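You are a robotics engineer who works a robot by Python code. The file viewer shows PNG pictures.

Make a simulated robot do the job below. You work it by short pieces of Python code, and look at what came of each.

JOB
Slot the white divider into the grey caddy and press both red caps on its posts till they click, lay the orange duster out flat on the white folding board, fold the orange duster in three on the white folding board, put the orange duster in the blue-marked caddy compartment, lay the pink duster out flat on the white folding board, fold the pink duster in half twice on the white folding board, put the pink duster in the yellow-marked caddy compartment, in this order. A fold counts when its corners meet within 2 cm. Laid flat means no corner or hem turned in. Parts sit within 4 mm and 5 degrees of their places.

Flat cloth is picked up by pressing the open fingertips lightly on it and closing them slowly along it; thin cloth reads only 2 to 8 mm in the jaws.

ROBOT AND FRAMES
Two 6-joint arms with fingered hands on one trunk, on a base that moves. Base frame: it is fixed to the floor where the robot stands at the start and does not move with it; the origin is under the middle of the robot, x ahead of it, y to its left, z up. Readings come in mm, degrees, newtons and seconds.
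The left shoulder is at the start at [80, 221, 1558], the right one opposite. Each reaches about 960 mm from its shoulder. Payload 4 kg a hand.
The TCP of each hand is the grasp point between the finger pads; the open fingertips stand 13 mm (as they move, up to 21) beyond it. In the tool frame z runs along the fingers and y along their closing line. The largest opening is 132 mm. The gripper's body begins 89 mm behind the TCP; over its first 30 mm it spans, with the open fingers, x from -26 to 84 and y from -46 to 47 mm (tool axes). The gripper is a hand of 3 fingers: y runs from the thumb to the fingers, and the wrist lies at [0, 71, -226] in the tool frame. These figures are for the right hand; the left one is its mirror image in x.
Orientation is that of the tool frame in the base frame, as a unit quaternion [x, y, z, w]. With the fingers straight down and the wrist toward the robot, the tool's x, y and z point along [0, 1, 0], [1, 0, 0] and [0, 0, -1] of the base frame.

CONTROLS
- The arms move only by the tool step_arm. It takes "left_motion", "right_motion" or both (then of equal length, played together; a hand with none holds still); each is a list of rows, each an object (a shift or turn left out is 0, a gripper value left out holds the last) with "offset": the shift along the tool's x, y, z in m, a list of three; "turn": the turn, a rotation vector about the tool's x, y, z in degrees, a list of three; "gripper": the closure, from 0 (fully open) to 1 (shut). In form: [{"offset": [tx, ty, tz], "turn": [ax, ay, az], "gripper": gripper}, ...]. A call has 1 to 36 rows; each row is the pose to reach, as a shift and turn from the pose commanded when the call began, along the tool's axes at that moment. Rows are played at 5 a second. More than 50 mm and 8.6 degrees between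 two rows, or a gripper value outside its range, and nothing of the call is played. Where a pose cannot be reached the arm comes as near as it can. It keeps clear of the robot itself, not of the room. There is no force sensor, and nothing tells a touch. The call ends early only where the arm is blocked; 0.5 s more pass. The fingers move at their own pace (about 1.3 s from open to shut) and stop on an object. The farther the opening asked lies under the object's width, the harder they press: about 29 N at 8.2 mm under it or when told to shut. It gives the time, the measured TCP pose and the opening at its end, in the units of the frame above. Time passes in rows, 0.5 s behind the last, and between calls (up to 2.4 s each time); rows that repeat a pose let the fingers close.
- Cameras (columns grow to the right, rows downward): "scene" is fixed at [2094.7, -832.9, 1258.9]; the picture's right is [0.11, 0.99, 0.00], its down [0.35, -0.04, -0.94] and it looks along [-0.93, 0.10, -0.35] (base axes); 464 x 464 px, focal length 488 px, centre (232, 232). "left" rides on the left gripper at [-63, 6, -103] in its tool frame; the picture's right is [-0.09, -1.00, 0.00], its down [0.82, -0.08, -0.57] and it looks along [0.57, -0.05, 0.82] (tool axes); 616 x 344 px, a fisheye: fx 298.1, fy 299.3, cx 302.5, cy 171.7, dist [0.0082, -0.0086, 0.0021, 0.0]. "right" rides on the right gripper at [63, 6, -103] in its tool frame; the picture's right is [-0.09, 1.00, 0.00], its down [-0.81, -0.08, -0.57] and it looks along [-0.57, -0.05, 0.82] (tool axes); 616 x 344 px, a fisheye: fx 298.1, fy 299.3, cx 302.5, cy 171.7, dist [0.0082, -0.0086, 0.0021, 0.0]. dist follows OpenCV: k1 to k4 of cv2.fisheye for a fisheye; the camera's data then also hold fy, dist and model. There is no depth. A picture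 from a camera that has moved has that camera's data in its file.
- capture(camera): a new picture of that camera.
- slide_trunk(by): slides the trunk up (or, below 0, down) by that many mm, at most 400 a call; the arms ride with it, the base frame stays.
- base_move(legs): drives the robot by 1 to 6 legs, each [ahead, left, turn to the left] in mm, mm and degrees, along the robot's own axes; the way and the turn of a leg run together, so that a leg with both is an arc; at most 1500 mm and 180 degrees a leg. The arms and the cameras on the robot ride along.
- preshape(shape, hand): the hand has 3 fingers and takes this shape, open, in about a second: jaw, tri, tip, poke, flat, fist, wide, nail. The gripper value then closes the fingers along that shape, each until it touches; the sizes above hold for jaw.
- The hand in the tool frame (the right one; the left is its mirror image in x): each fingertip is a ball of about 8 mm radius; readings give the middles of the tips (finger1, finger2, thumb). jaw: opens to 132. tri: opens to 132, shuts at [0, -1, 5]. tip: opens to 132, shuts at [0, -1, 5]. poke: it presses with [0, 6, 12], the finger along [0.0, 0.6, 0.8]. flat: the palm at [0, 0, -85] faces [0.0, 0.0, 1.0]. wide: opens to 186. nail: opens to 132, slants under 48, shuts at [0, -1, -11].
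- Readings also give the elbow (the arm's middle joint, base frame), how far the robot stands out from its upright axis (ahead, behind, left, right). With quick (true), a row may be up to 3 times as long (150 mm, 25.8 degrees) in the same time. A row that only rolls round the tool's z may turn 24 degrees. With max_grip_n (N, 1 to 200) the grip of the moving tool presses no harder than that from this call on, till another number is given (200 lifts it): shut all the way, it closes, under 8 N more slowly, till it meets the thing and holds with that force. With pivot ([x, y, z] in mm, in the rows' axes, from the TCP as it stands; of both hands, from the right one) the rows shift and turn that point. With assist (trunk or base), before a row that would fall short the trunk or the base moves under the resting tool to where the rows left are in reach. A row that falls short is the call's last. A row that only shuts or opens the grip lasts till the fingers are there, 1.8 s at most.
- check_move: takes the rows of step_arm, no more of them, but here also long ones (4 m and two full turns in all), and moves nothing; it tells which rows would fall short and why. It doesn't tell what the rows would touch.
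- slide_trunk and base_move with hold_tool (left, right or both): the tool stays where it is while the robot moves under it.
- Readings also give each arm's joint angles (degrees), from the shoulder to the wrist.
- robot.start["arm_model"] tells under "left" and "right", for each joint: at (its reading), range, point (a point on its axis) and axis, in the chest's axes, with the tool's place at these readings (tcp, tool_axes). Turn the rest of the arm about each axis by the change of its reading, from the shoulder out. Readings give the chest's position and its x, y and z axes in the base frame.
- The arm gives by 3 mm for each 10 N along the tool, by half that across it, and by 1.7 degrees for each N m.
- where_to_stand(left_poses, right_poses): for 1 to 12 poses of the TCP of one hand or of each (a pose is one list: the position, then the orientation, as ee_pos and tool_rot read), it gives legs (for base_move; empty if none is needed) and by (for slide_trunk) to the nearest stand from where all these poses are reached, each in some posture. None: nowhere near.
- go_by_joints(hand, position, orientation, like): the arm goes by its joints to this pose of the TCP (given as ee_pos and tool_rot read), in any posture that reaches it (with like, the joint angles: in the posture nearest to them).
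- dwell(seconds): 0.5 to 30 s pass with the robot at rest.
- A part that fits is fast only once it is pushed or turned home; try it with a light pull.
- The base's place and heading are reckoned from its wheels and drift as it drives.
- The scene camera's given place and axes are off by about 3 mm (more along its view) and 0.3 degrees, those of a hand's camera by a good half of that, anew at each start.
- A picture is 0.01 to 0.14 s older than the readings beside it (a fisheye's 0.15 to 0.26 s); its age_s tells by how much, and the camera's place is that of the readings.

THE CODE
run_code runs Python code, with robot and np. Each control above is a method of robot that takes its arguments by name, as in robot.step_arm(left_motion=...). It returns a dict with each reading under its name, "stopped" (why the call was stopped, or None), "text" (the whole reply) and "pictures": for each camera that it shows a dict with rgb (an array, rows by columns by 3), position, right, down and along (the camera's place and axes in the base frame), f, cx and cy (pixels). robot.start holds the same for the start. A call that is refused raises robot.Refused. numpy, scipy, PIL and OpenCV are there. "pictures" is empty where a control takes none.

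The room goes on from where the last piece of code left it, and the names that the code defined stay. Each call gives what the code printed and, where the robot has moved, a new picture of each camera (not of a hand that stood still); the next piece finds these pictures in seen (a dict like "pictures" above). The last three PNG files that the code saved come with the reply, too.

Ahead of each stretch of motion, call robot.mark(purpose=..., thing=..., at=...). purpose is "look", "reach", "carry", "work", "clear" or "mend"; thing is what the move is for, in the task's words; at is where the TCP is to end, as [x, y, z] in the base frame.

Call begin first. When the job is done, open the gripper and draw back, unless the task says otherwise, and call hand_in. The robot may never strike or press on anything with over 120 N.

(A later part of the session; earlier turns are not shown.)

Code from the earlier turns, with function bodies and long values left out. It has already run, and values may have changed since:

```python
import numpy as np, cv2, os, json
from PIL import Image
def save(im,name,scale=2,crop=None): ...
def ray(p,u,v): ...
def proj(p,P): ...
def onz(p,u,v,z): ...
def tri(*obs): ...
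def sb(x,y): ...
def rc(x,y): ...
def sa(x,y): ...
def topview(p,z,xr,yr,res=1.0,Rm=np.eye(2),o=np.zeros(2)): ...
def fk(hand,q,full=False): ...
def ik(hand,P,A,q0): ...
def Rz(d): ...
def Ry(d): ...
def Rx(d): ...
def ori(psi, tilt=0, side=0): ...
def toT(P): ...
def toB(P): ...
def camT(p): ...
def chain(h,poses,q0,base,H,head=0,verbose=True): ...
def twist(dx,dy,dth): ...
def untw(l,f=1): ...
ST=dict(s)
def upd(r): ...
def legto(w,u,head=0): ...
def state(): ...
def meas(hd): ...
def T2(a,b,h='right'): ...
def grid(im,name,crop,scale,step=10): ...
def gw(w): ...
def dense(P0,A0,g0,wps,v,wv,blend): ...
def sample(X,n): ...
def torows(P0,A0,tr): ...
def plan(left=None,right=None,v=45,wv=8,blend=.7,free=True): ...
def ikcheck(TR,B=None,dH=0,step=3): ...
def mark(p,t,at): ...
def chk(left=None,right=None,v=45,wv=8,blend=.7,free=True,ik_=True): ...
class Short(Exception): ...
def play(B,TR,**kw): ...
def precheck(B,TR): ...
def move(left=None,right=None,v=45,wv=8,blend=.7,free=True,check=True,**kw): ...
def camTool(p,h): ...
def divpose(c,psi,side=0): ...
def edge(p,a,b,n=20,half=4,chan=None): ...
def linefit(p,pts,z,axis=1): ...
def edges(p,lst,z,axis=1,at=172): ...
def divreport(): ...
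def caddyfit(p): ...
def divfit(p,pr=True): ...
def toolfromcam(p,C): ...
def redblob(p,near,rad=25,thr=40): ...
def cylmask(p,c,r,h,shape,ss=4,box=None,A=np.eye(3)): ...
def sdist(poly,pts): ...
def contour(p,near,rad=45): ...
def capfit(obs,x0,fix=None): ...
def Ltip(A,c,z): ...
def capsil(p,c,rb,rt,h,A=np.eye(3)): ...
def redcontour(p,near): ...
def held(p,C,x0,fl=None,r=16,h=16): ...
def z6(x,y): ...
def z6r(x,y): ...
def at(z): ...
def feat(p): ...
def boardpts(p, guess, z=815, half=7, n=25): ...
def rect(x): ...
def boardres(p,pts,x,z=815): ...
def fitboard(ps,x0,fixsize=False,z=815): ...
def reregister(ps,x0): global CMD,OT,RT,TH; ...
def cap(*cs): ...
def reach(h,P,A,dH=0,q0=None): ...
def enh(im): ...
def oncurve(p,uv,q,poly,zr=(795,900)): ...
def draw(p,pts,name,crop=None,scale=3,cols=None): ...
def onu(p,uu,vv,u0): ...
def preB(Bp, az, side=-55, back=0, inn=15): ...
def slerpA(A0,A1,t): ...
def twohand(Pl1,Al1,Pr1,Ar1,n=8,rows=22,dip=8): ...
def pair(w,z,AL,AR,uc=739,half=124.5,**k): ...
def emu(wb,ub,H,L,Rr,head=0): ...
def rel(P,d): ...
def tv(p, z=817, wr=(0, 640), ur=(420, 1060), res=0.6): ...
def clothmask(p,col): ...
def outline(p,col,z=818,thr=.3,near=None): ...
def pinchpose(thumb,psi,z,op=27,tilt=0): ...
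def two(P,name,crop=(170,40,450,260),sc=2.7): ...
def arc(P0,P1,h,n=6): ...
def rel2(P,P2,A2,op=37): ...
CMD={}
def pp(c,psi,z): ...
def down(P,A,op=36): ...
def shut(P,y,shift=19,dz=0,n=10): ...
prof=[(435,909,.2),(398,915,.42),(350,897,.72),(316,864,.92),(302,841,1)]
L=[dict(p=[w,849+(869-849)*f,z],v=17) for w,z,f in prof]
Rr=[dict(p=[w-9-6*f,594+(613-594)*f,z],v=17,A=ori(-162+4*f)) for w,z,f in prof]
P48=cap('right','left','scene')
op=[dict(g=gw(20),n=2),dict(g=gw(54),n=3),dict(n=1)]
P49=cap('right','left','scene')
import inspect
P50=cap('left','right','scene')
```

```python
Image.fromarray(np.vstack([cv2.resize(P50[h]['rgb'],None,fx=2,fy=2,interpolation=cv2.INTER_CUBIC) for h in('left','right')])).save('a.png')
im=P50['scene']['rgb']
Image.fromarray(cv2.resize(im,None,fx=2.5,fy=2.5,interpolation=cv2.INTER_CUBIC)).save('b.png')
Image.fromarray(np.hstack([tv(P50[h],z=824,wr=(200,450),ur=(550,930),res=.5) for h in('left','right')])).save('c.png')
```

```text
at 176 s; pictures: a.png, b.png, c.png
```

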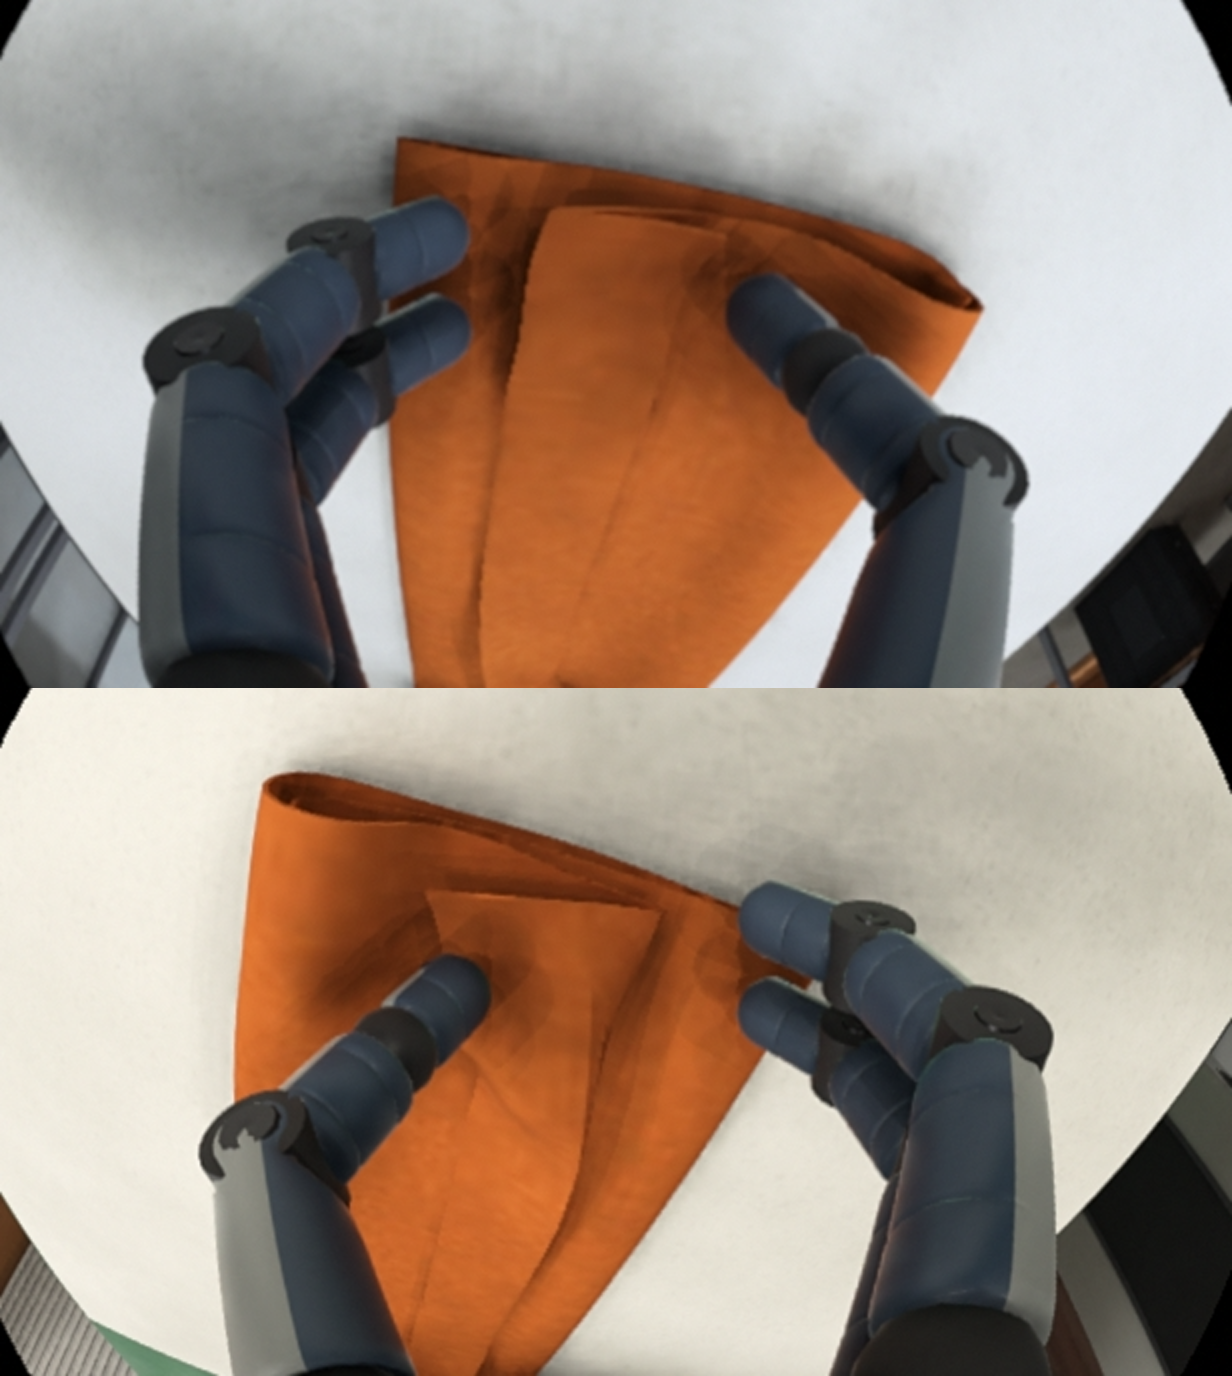

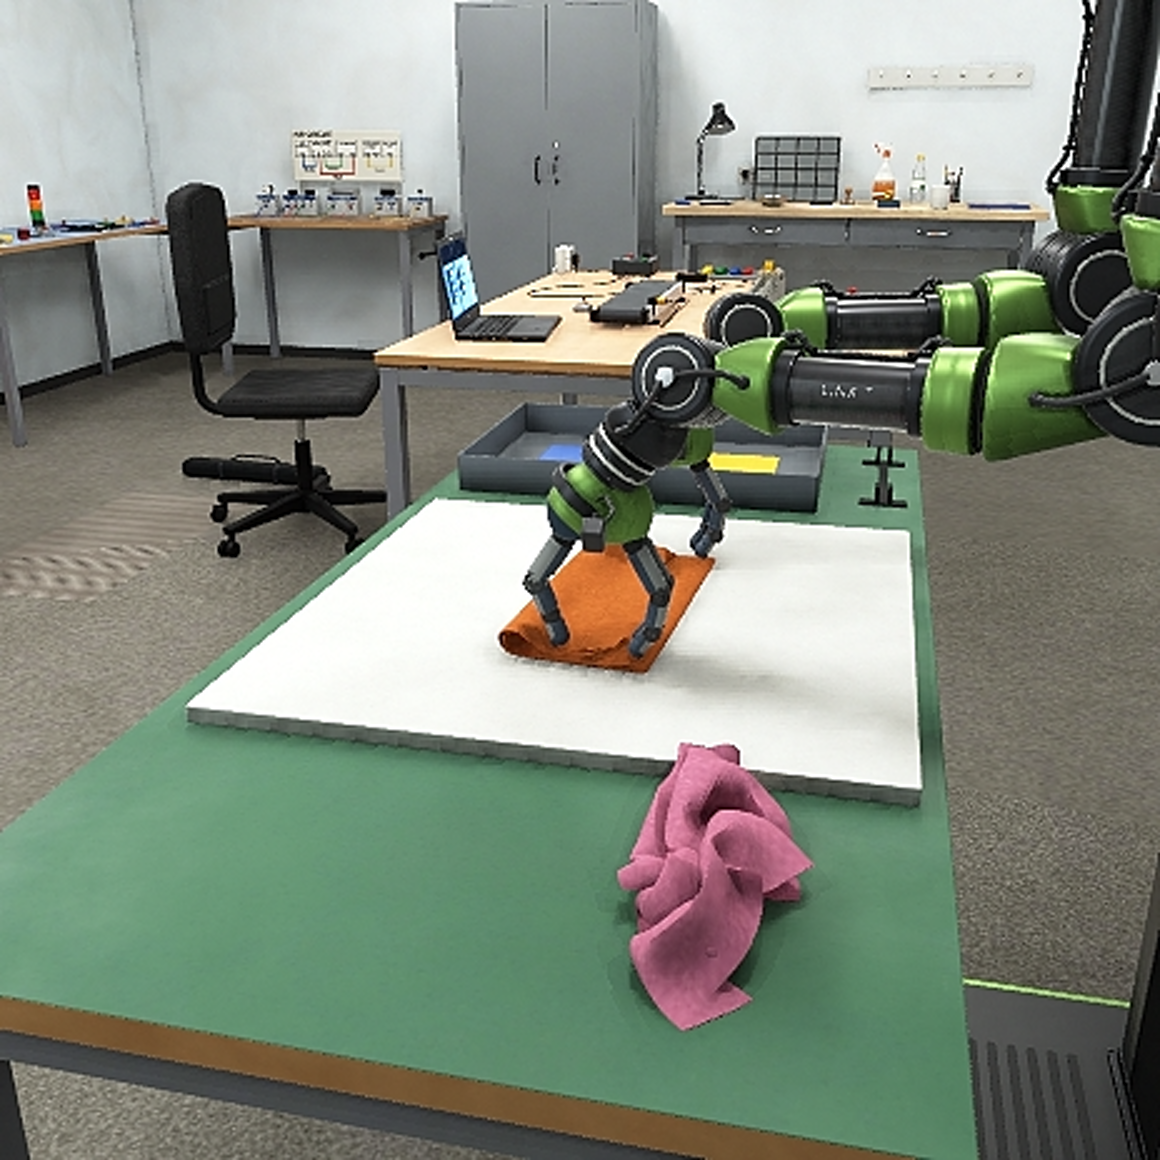

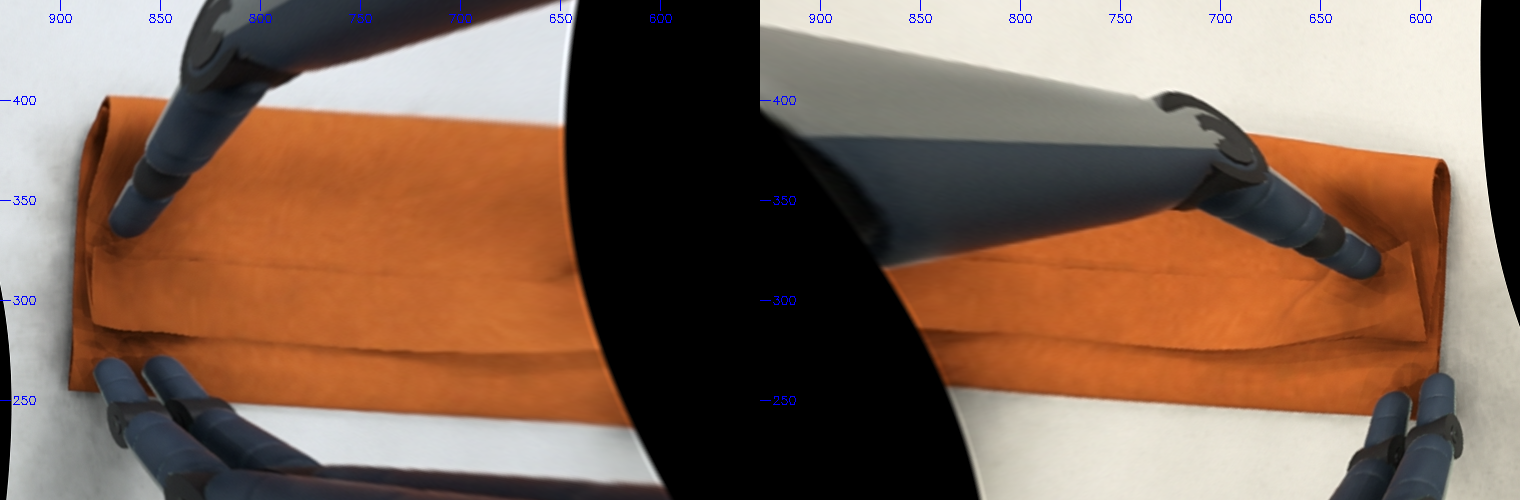

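```python
for k in ST:
    if 'tip' in k.lower(): print(k,ST[k])
print([k for k in ST])
a=cv2.resize(P50['left']['rgb'][60:200,180:500],None,fx=4.5,fy=4.5,interpolation=cv2.INTER_CUBIC)
b=cv2.resize(P50['right']['rgb'][30:170,110:430],None,fx=4.5,fy=4.5,interpolation=cv2.INTER_CUBIC)
Image.fromarray(np.vstack([a,b])).save('a.png')
Image.fromarray(cv2.resize(P50['scene']['rgb'][215:280,190:295],None,fx=12,fy=12,interpolation=cv2.INTER_CUBIC)).save('b.png')
```

```text
left_fingertips [[-11.4, 34.6, 5.7], [12.1, 35.0, 4.9], [-0.4, -36.1, 4.5]]
right_fingertips [[12.2, 34.7, 4.4], [-11.9, 35.1, 4.8], [-0.2, -35.8, 4.1]]
['stopped', 'text', 'clock', 'left_ee_pos', 'left_tool_rot', 'left_width', 'left_shape', 'left_fingertips', 'left_joint angles', 'left_elbow', 'right_ee_pos', 'right_tool_rot', 'right_width', 'right_shape', 'right_fingertips', 'right_joint angles', 'right_elbow', 'trunk travel left (down, up)', 'robot x, y, heading', 'stands out', 'chest position', 'chest axes', 'pictures', 'arm_model', 'cut short', 'left hand out of reach, approached as far as the arm can', "left joints allow a turn about the tool's z of", "right joints allow a turn about the tool's z of"]
at 176 s; pictures: a.png, b.png
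```

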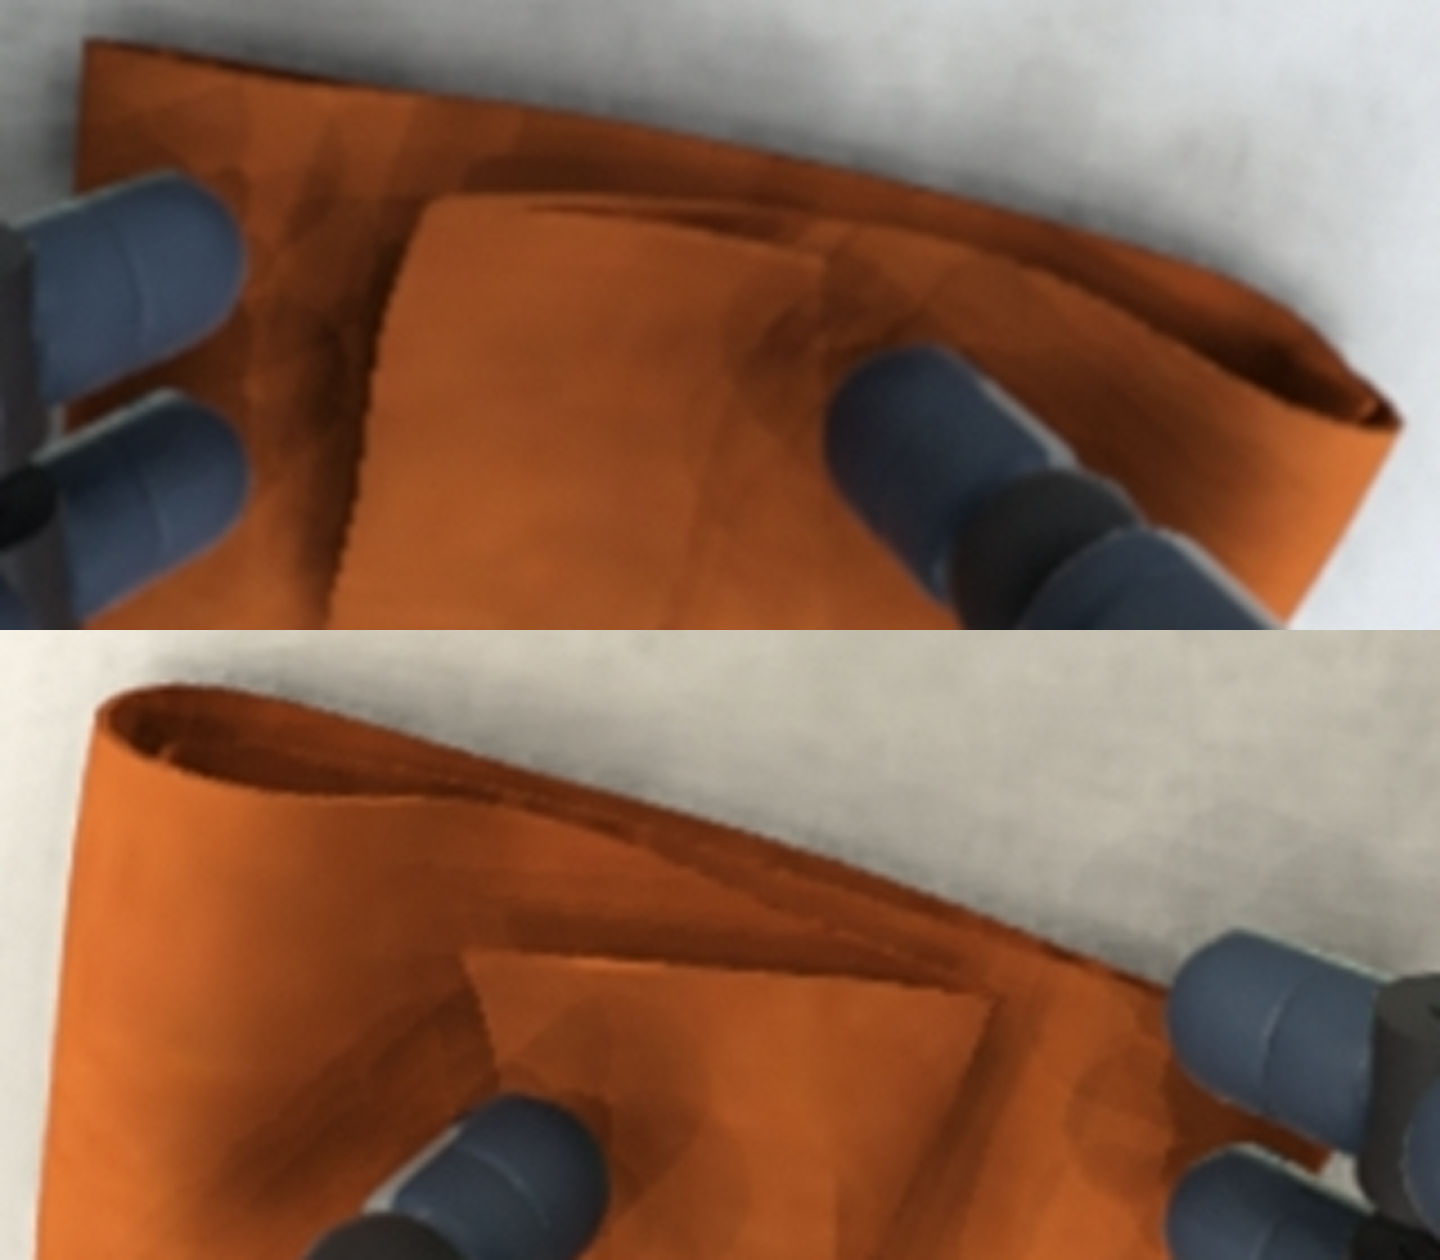

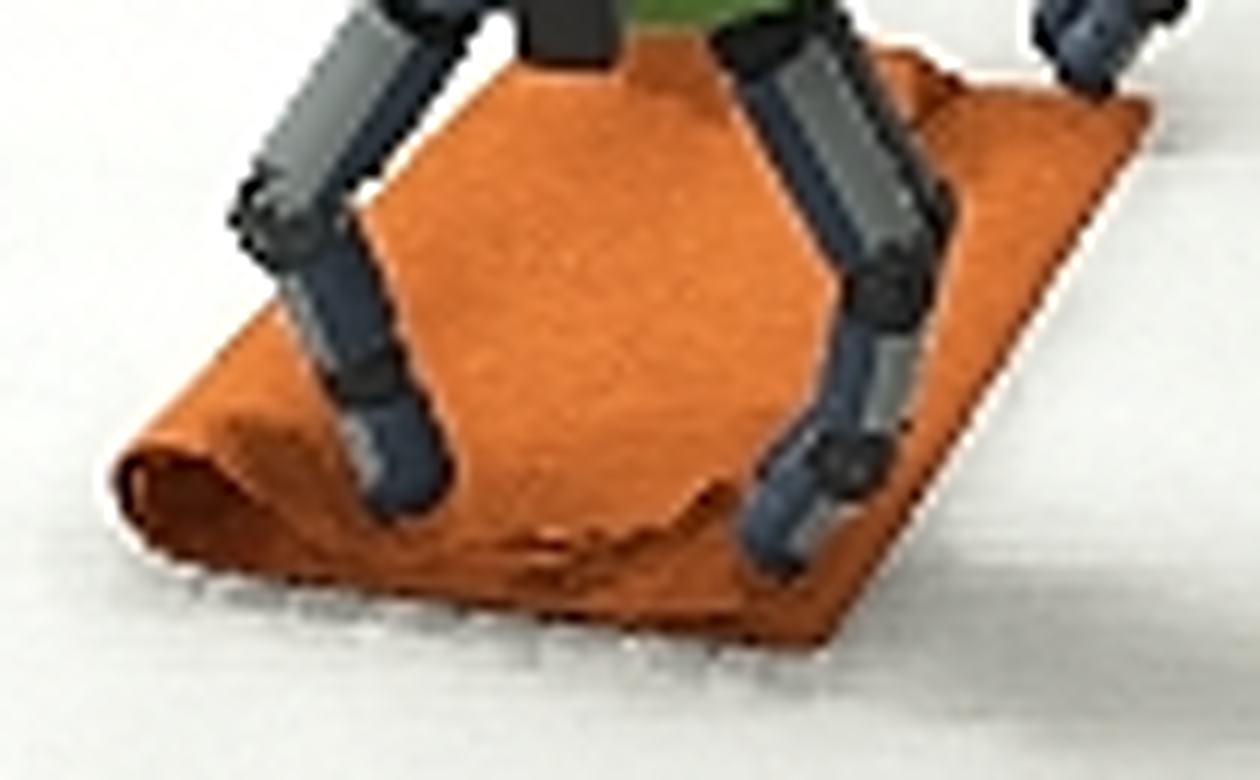

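```python
Lp=lambda x,y:(180+(x+.5)/4.5-.5,60+(y+.5)/4.5-.5); Rp=lambda x,y:(110+(x+.5)/4.5-.5,30+(y-630+.5)/4.5-.5); Sp=lambda x,y:(190+(x+.5)/12-.5,215+(y+.5)/12-.5)
for n,l,s in [('corner',(822,262),(500,535)),('apex',(430,205),(720,485)),('crease',(88,42),(828,650)),('loop',(1402,420),(118,470))]:
    print(n,tri((P50['left'],*Lp(*l)),(P50['scene'],*Sp(*s))))
for h in('left','right'):
    P,A=meas(h); print(h,[ (P+A@np.array(t)).round(1) for t in ST[h+'_fingertips']], P50[h]['position'])
for z in(822,826,830,834,838):
    print(z,onz(P50['right'],*Rp(465,950),z),onz(P50['right'],*Rp(997,997),z),onz(P50['left'],*Lp(822,262),z),onz(P50['left'],*Lp(430,205),z))
```

```text
corner (array([321.5, 884.4, 827.9]), [3.8, 3.8])
apex (array([282.8, 888.3, 841.2]), [6.7, 6.7])
crease (array([253.8, 893.5, 815.5]), [1.1, 1.1])
loop (array([392.2, 882. , 832.8]), [1.1, 1.1])
left [array([267.5, 878.4, 833.9]), array([268.3, 854.9, 834.8]), array([338.7, 871.2, 835.2])] [293.  932.7 940.6]
right [array([260.6, 588.1, 834.3]), array([251.3, 610.3, 833.9]), array([321.5, 625.7, 834.6])] [305.2 551.9 940.8]
822 [329.8 606.6 822. ] [278.9 597.6 822. ] [327.1 882.  822. ] [288.6 882.1 822. ]
826 [328.9 604.7 826. ] [279.8 596.  826. ] [326.  883.7 826. ] [288.7 883.9 826. ]
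830 [328.1 602.9 830. ] [280.6 594.5 830. ] [324.8 885.5 830. ] [288.9 885.6 830. ]
834 [327.3 601.1 834. ] [281.5 593.  834. ] [323.7 887.2 834. ] [289.  887.3 834. ]
838 [326.4 599.2 838. ] [282.4 591.4 838. ] [322.5 888.9 838. ] [289.2 889.  838. ]
at 176 s; pictures: none, as the robot has not moved
```

```python
print(CMD['left'][0],CMD['right'][0])
Pl,Al=CMD['left'];Pr,Ar=CMD['right']
mark('mend','orange duster',Pl+[-22,0,-3.5])
L=[dict(p=Pl+[0,0,-1],n=2),dict(p=Pl+[0,0,-3.5],n=1.5),dict(p=Pl+[-22,0,-3.5],n=5)]
Rr=[dict(p=Pr+[12,0,1],n=2),dict(p=Pr+[12,0,-2.5],n=1.5),dict(p=Pr+[-12,0,-2.5],n=5)]
move(L,Rr,free=False,blend=.4)
P51=cap('left','right','scene')
def hv(P,name='a.png'):
    a=cv2.resize(P['left']['rgb'][50:230,150:500],None,fx=3.6,fy=3.6,interpolation=cv2.INTER_CUBIC)
    b=cv2.resize(P['right']['rgb'][30:210,110:460],None,fx=3.6,fy=3.6,interpolation=cv2.INTER_CUBIC)
    Image.fromarray(np.vstack([a,b])).save(name)
def sv(P,name='b.png',c=(190,205,305,280),s=10):
    Image.fromarray(cv2.resize(P['scene']['rgb'][c[1]:c[3],c[0]:c[2]],None,fx=s,fy=s,interpolation=cv2.INTER_CUBIC)).save(name)
hv(P51);sv(P51)
```

```text
[302. 869. 841.] [287. 613. 841.]
  left at [281.9 869.7 836.3] err [ 1.9  0.7 -1.2] rot [-0.2 -0.1  0.1] w 53.5 H 1488.2 t 178.1
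  right at [276.  612.5 836.5] err [ 1.  -0.5 -2. ] rot [-0.1 -0.  -0.3] w 53.2 H 1488.2 t 178.1
at 178 s; pictures: scene, right, left, a.png, b.png
```

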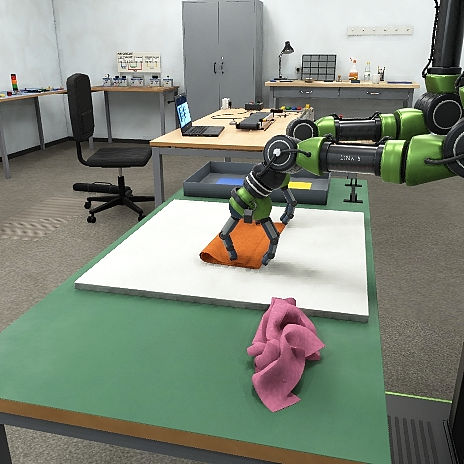

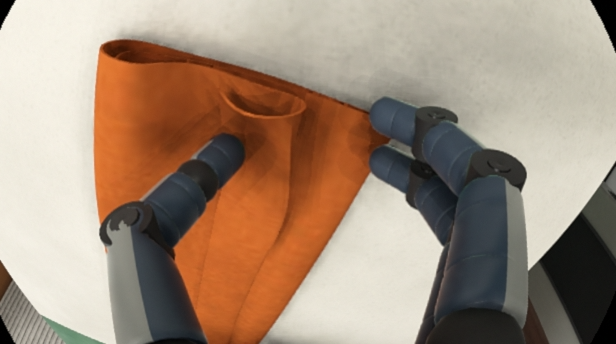

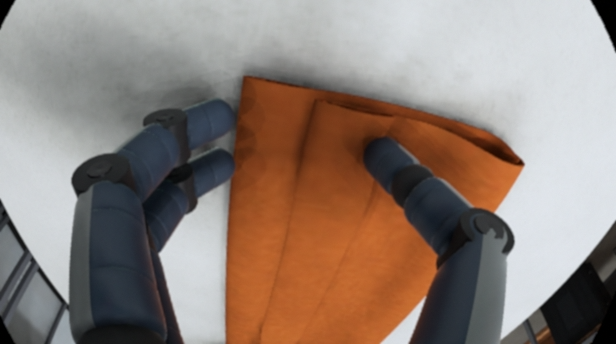

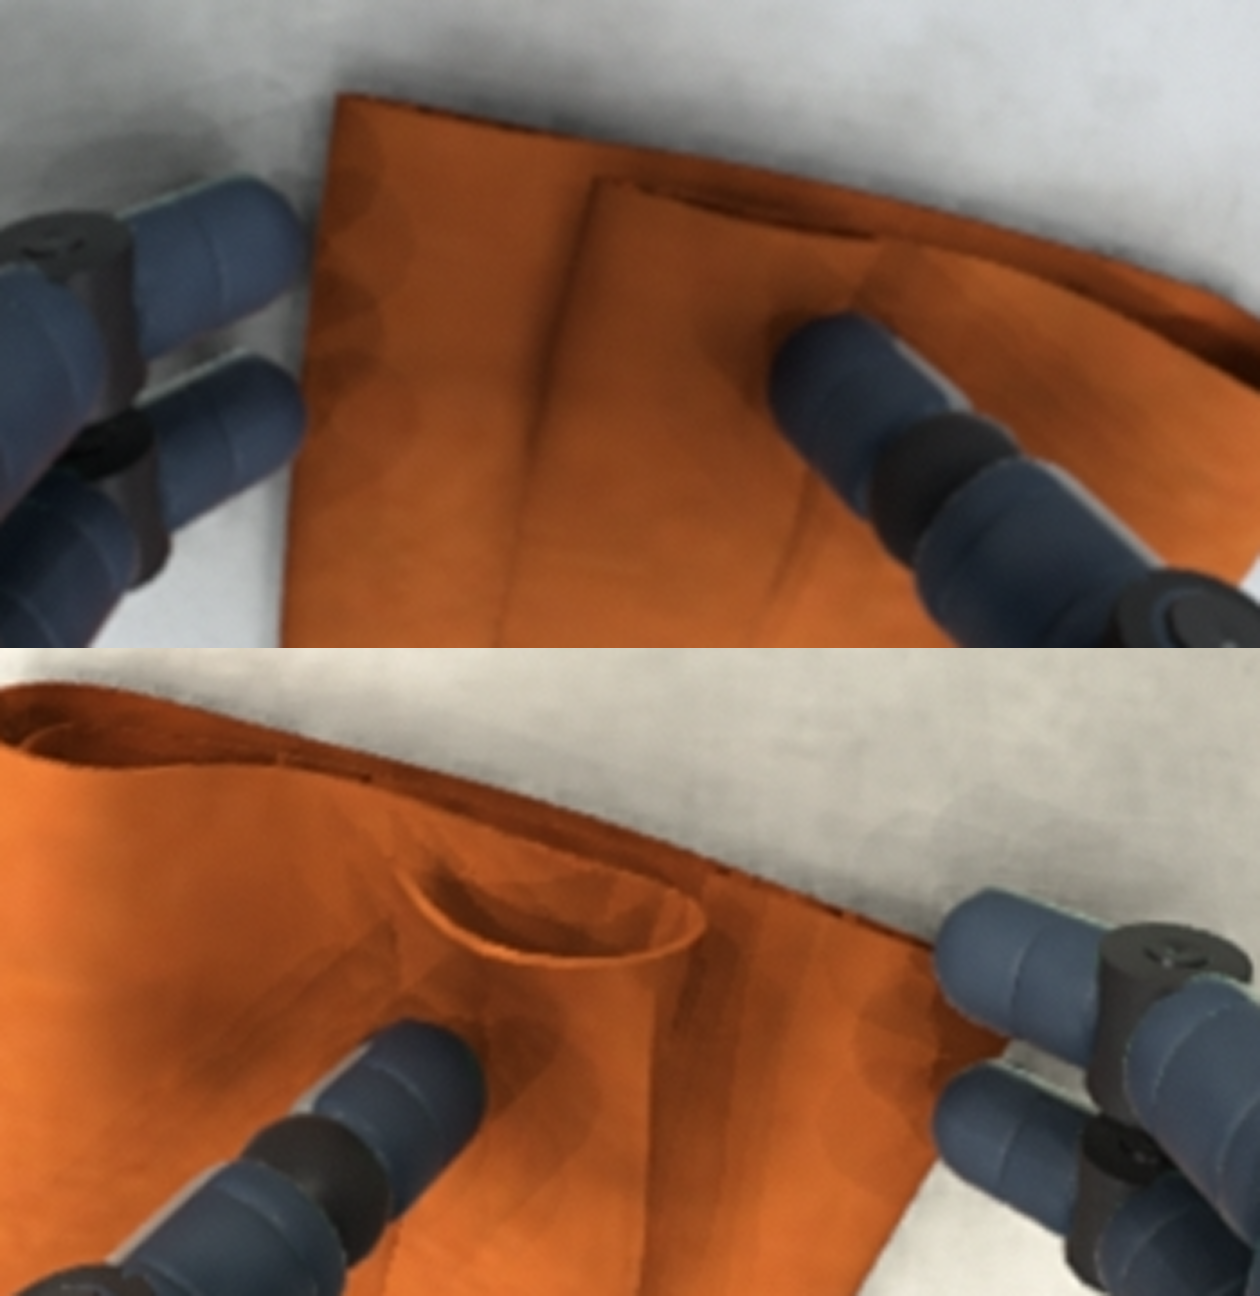

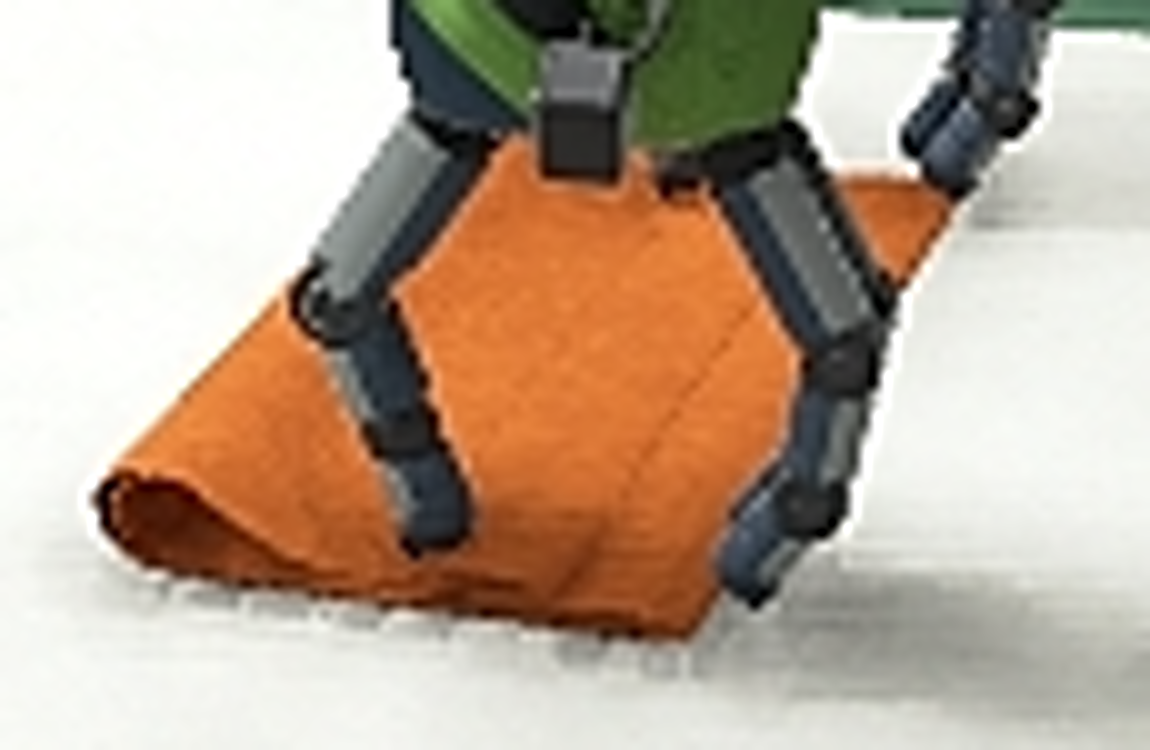

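```python
def tvs(P,name='c.png',z=822,wr=(200,450),ur=(550,930),res=.5): Image.fromarray(np.hstack([tv(P[h],z=z,wr=wr,ur=ur,res=res) for h in('left','right')])).save(name)
tvs(P50,'b.png');tvs(P51,'c.png')
def tips():
    for h in('left','right'):
        P,A=meas(h); print(h,[ (P+A@np.array(t)).round(1).tolist() for t in ST[h+'_fingertips']])
tips()
```

```text
left [[246.8, 879.2, 830.5], [247.6, 855.7, 831.4], [318.0, 872.0, 831.8]]
right [[248.3, 588.3, 832.1], [239.0, 610.5, 831.7], [309.2, 625.9, 832.4]]
at 178 s; pictures: b.png, c.png
```

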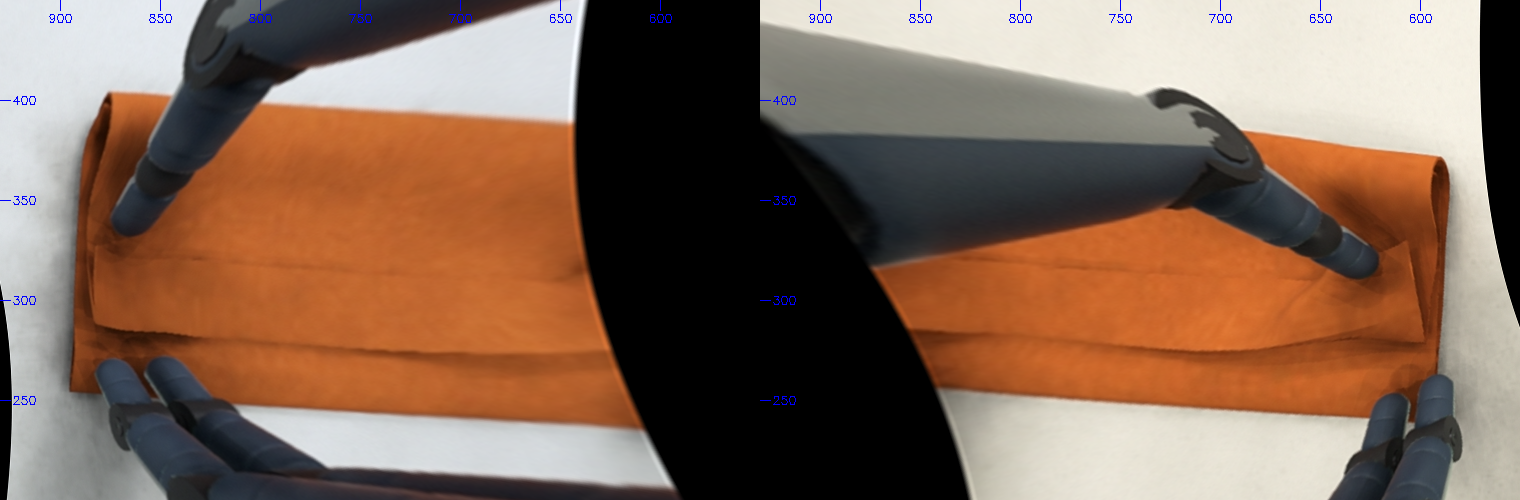

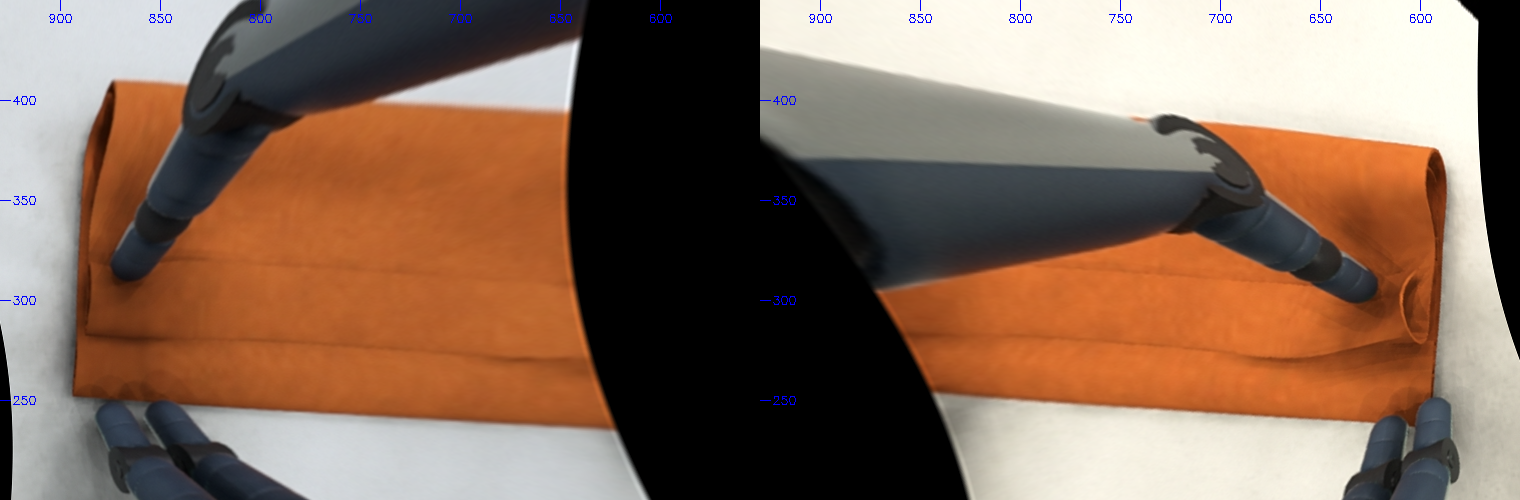

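```python
Pl,Al=CMD['left'];Pr,Ar=CMD['right']
mark('mend','orange duster',Pl+[-18,0,-2])
L=[dict(p=Pl+[0,0,-2],n=1.5),dict(p=Pl+[-18,0,-2],n=4)]
Rr=[dict(p=Pr+[0,0,-2],n=1.5),dict(p=Pr+[-18,0,-2],n=4)]
move(L,Rr,free=False,blend=.3)
P52=cap('left','right','scene')
hv(P52);sv(P52);tvs(P52);tips()
```

```text
left at [263.6 869.3 835.1] err [ 1.6  0.3 -0.4] rot [-0.2 -0.2  0.1] w 53.5 H 1488.2 t 179.8
  right at [257.5 612.9 834.1] err [ 0.5 -0.1 -2.4] rot [-0.2 -0.1 -0.3] w 53.5 H 1488.2 t 179.8
left [[228.4, 878.8, 829.3], [229.3, 855.3, 830.2], [299.6, 871.7, 830.7]]
right [[229.8, 588.7, 829.7], [220.5, 610.9, 829.3], [290.7, 626.3, 830.0]]
at 180 s; pictures: scene, right, left, a.png, b.png, c.png
```

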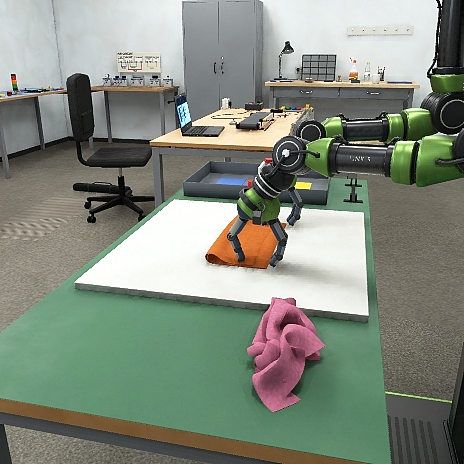

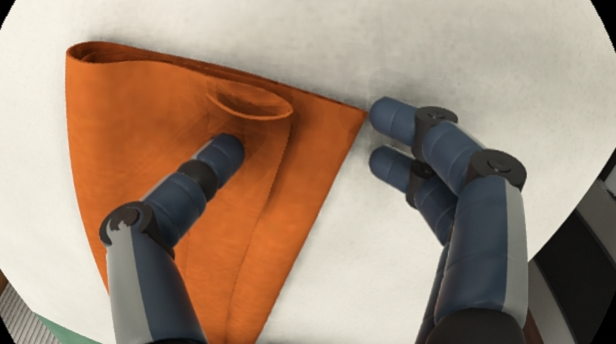

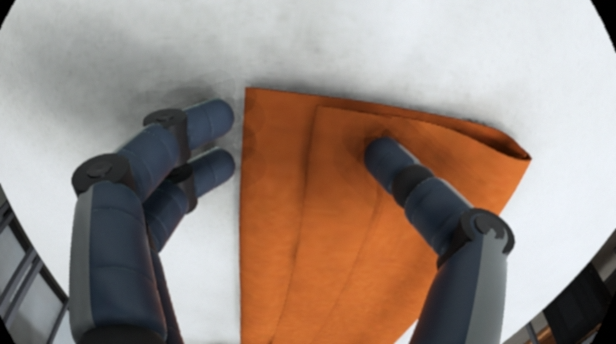

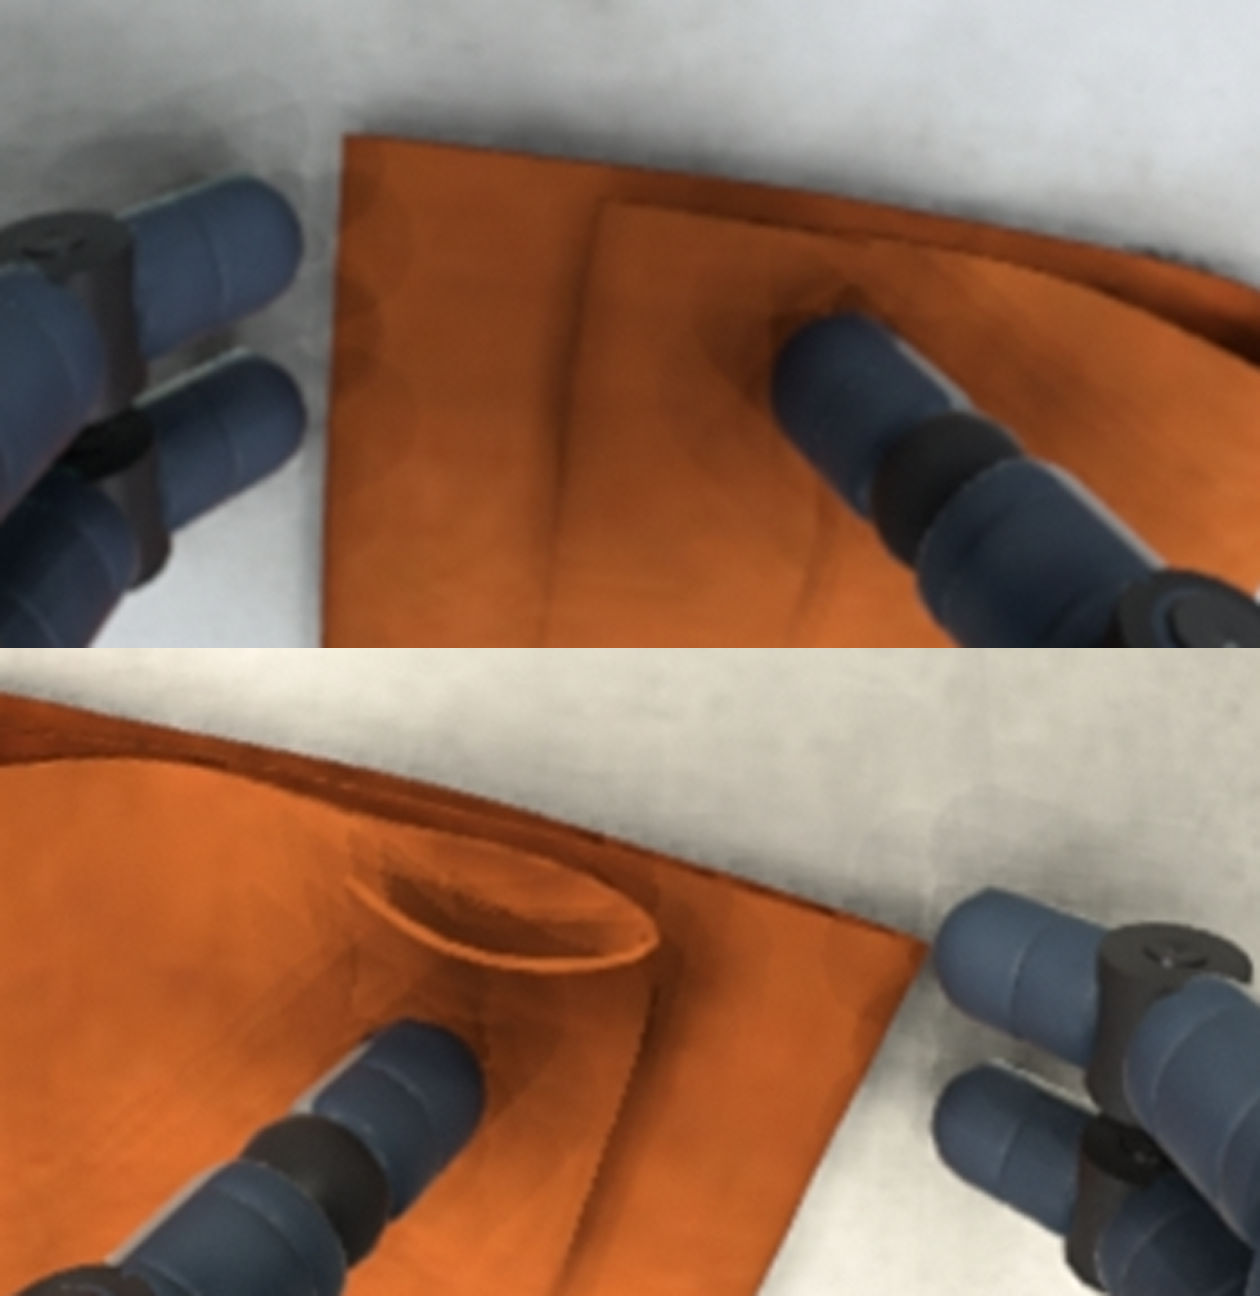

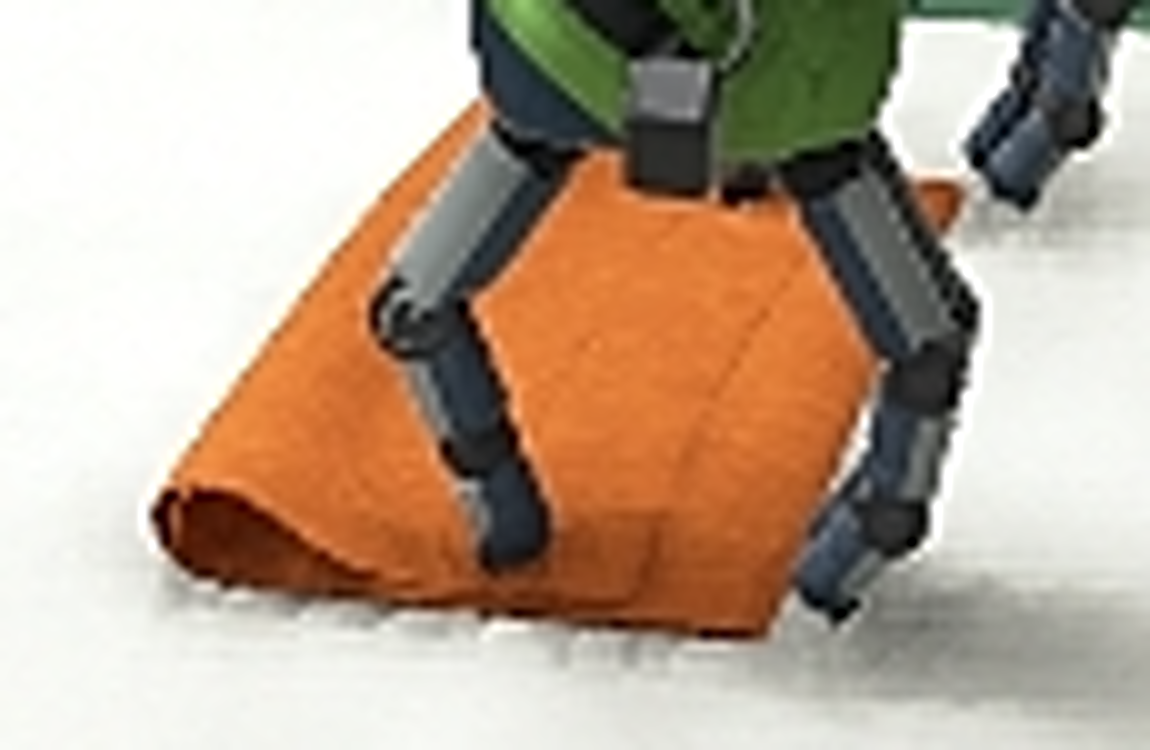

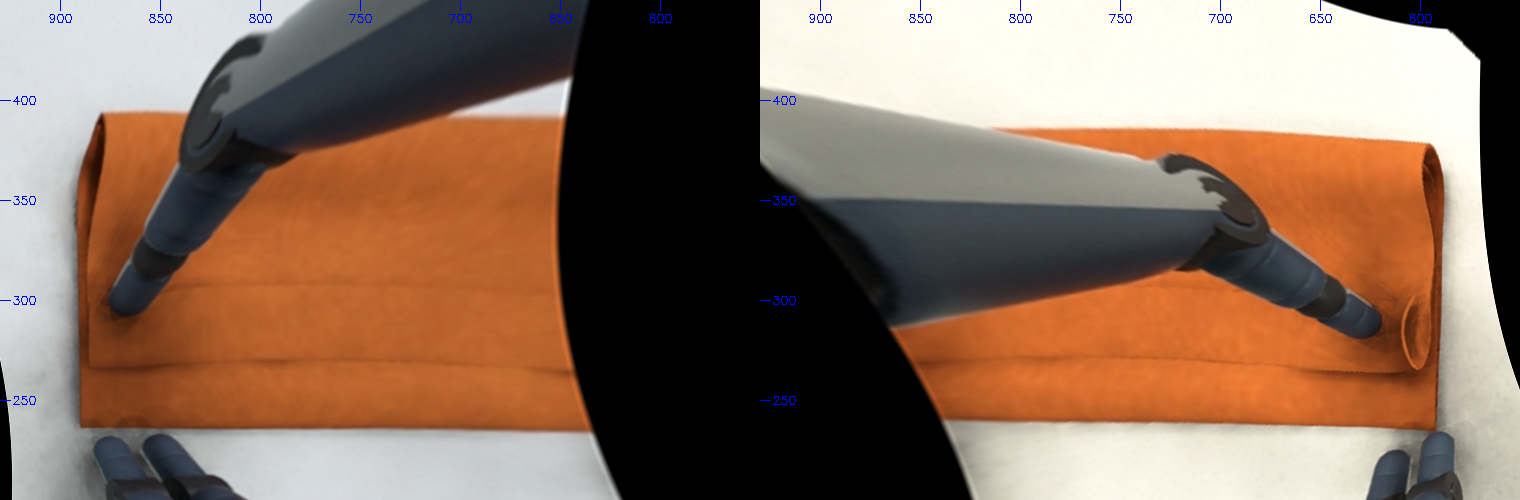

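```python
a=grid(P52['left']['rgb'],'a.png',(440,100,560,190),9,10)
b=grid(P52['right']['rgb'],'b.png',(50,25,210,105),8,10)
c=grid(P52['scene']['rgb'],'c.png',(198,244,240,270),24,2)
```

```text
at 180 s; pictures: a.png, b.png, c.png
```

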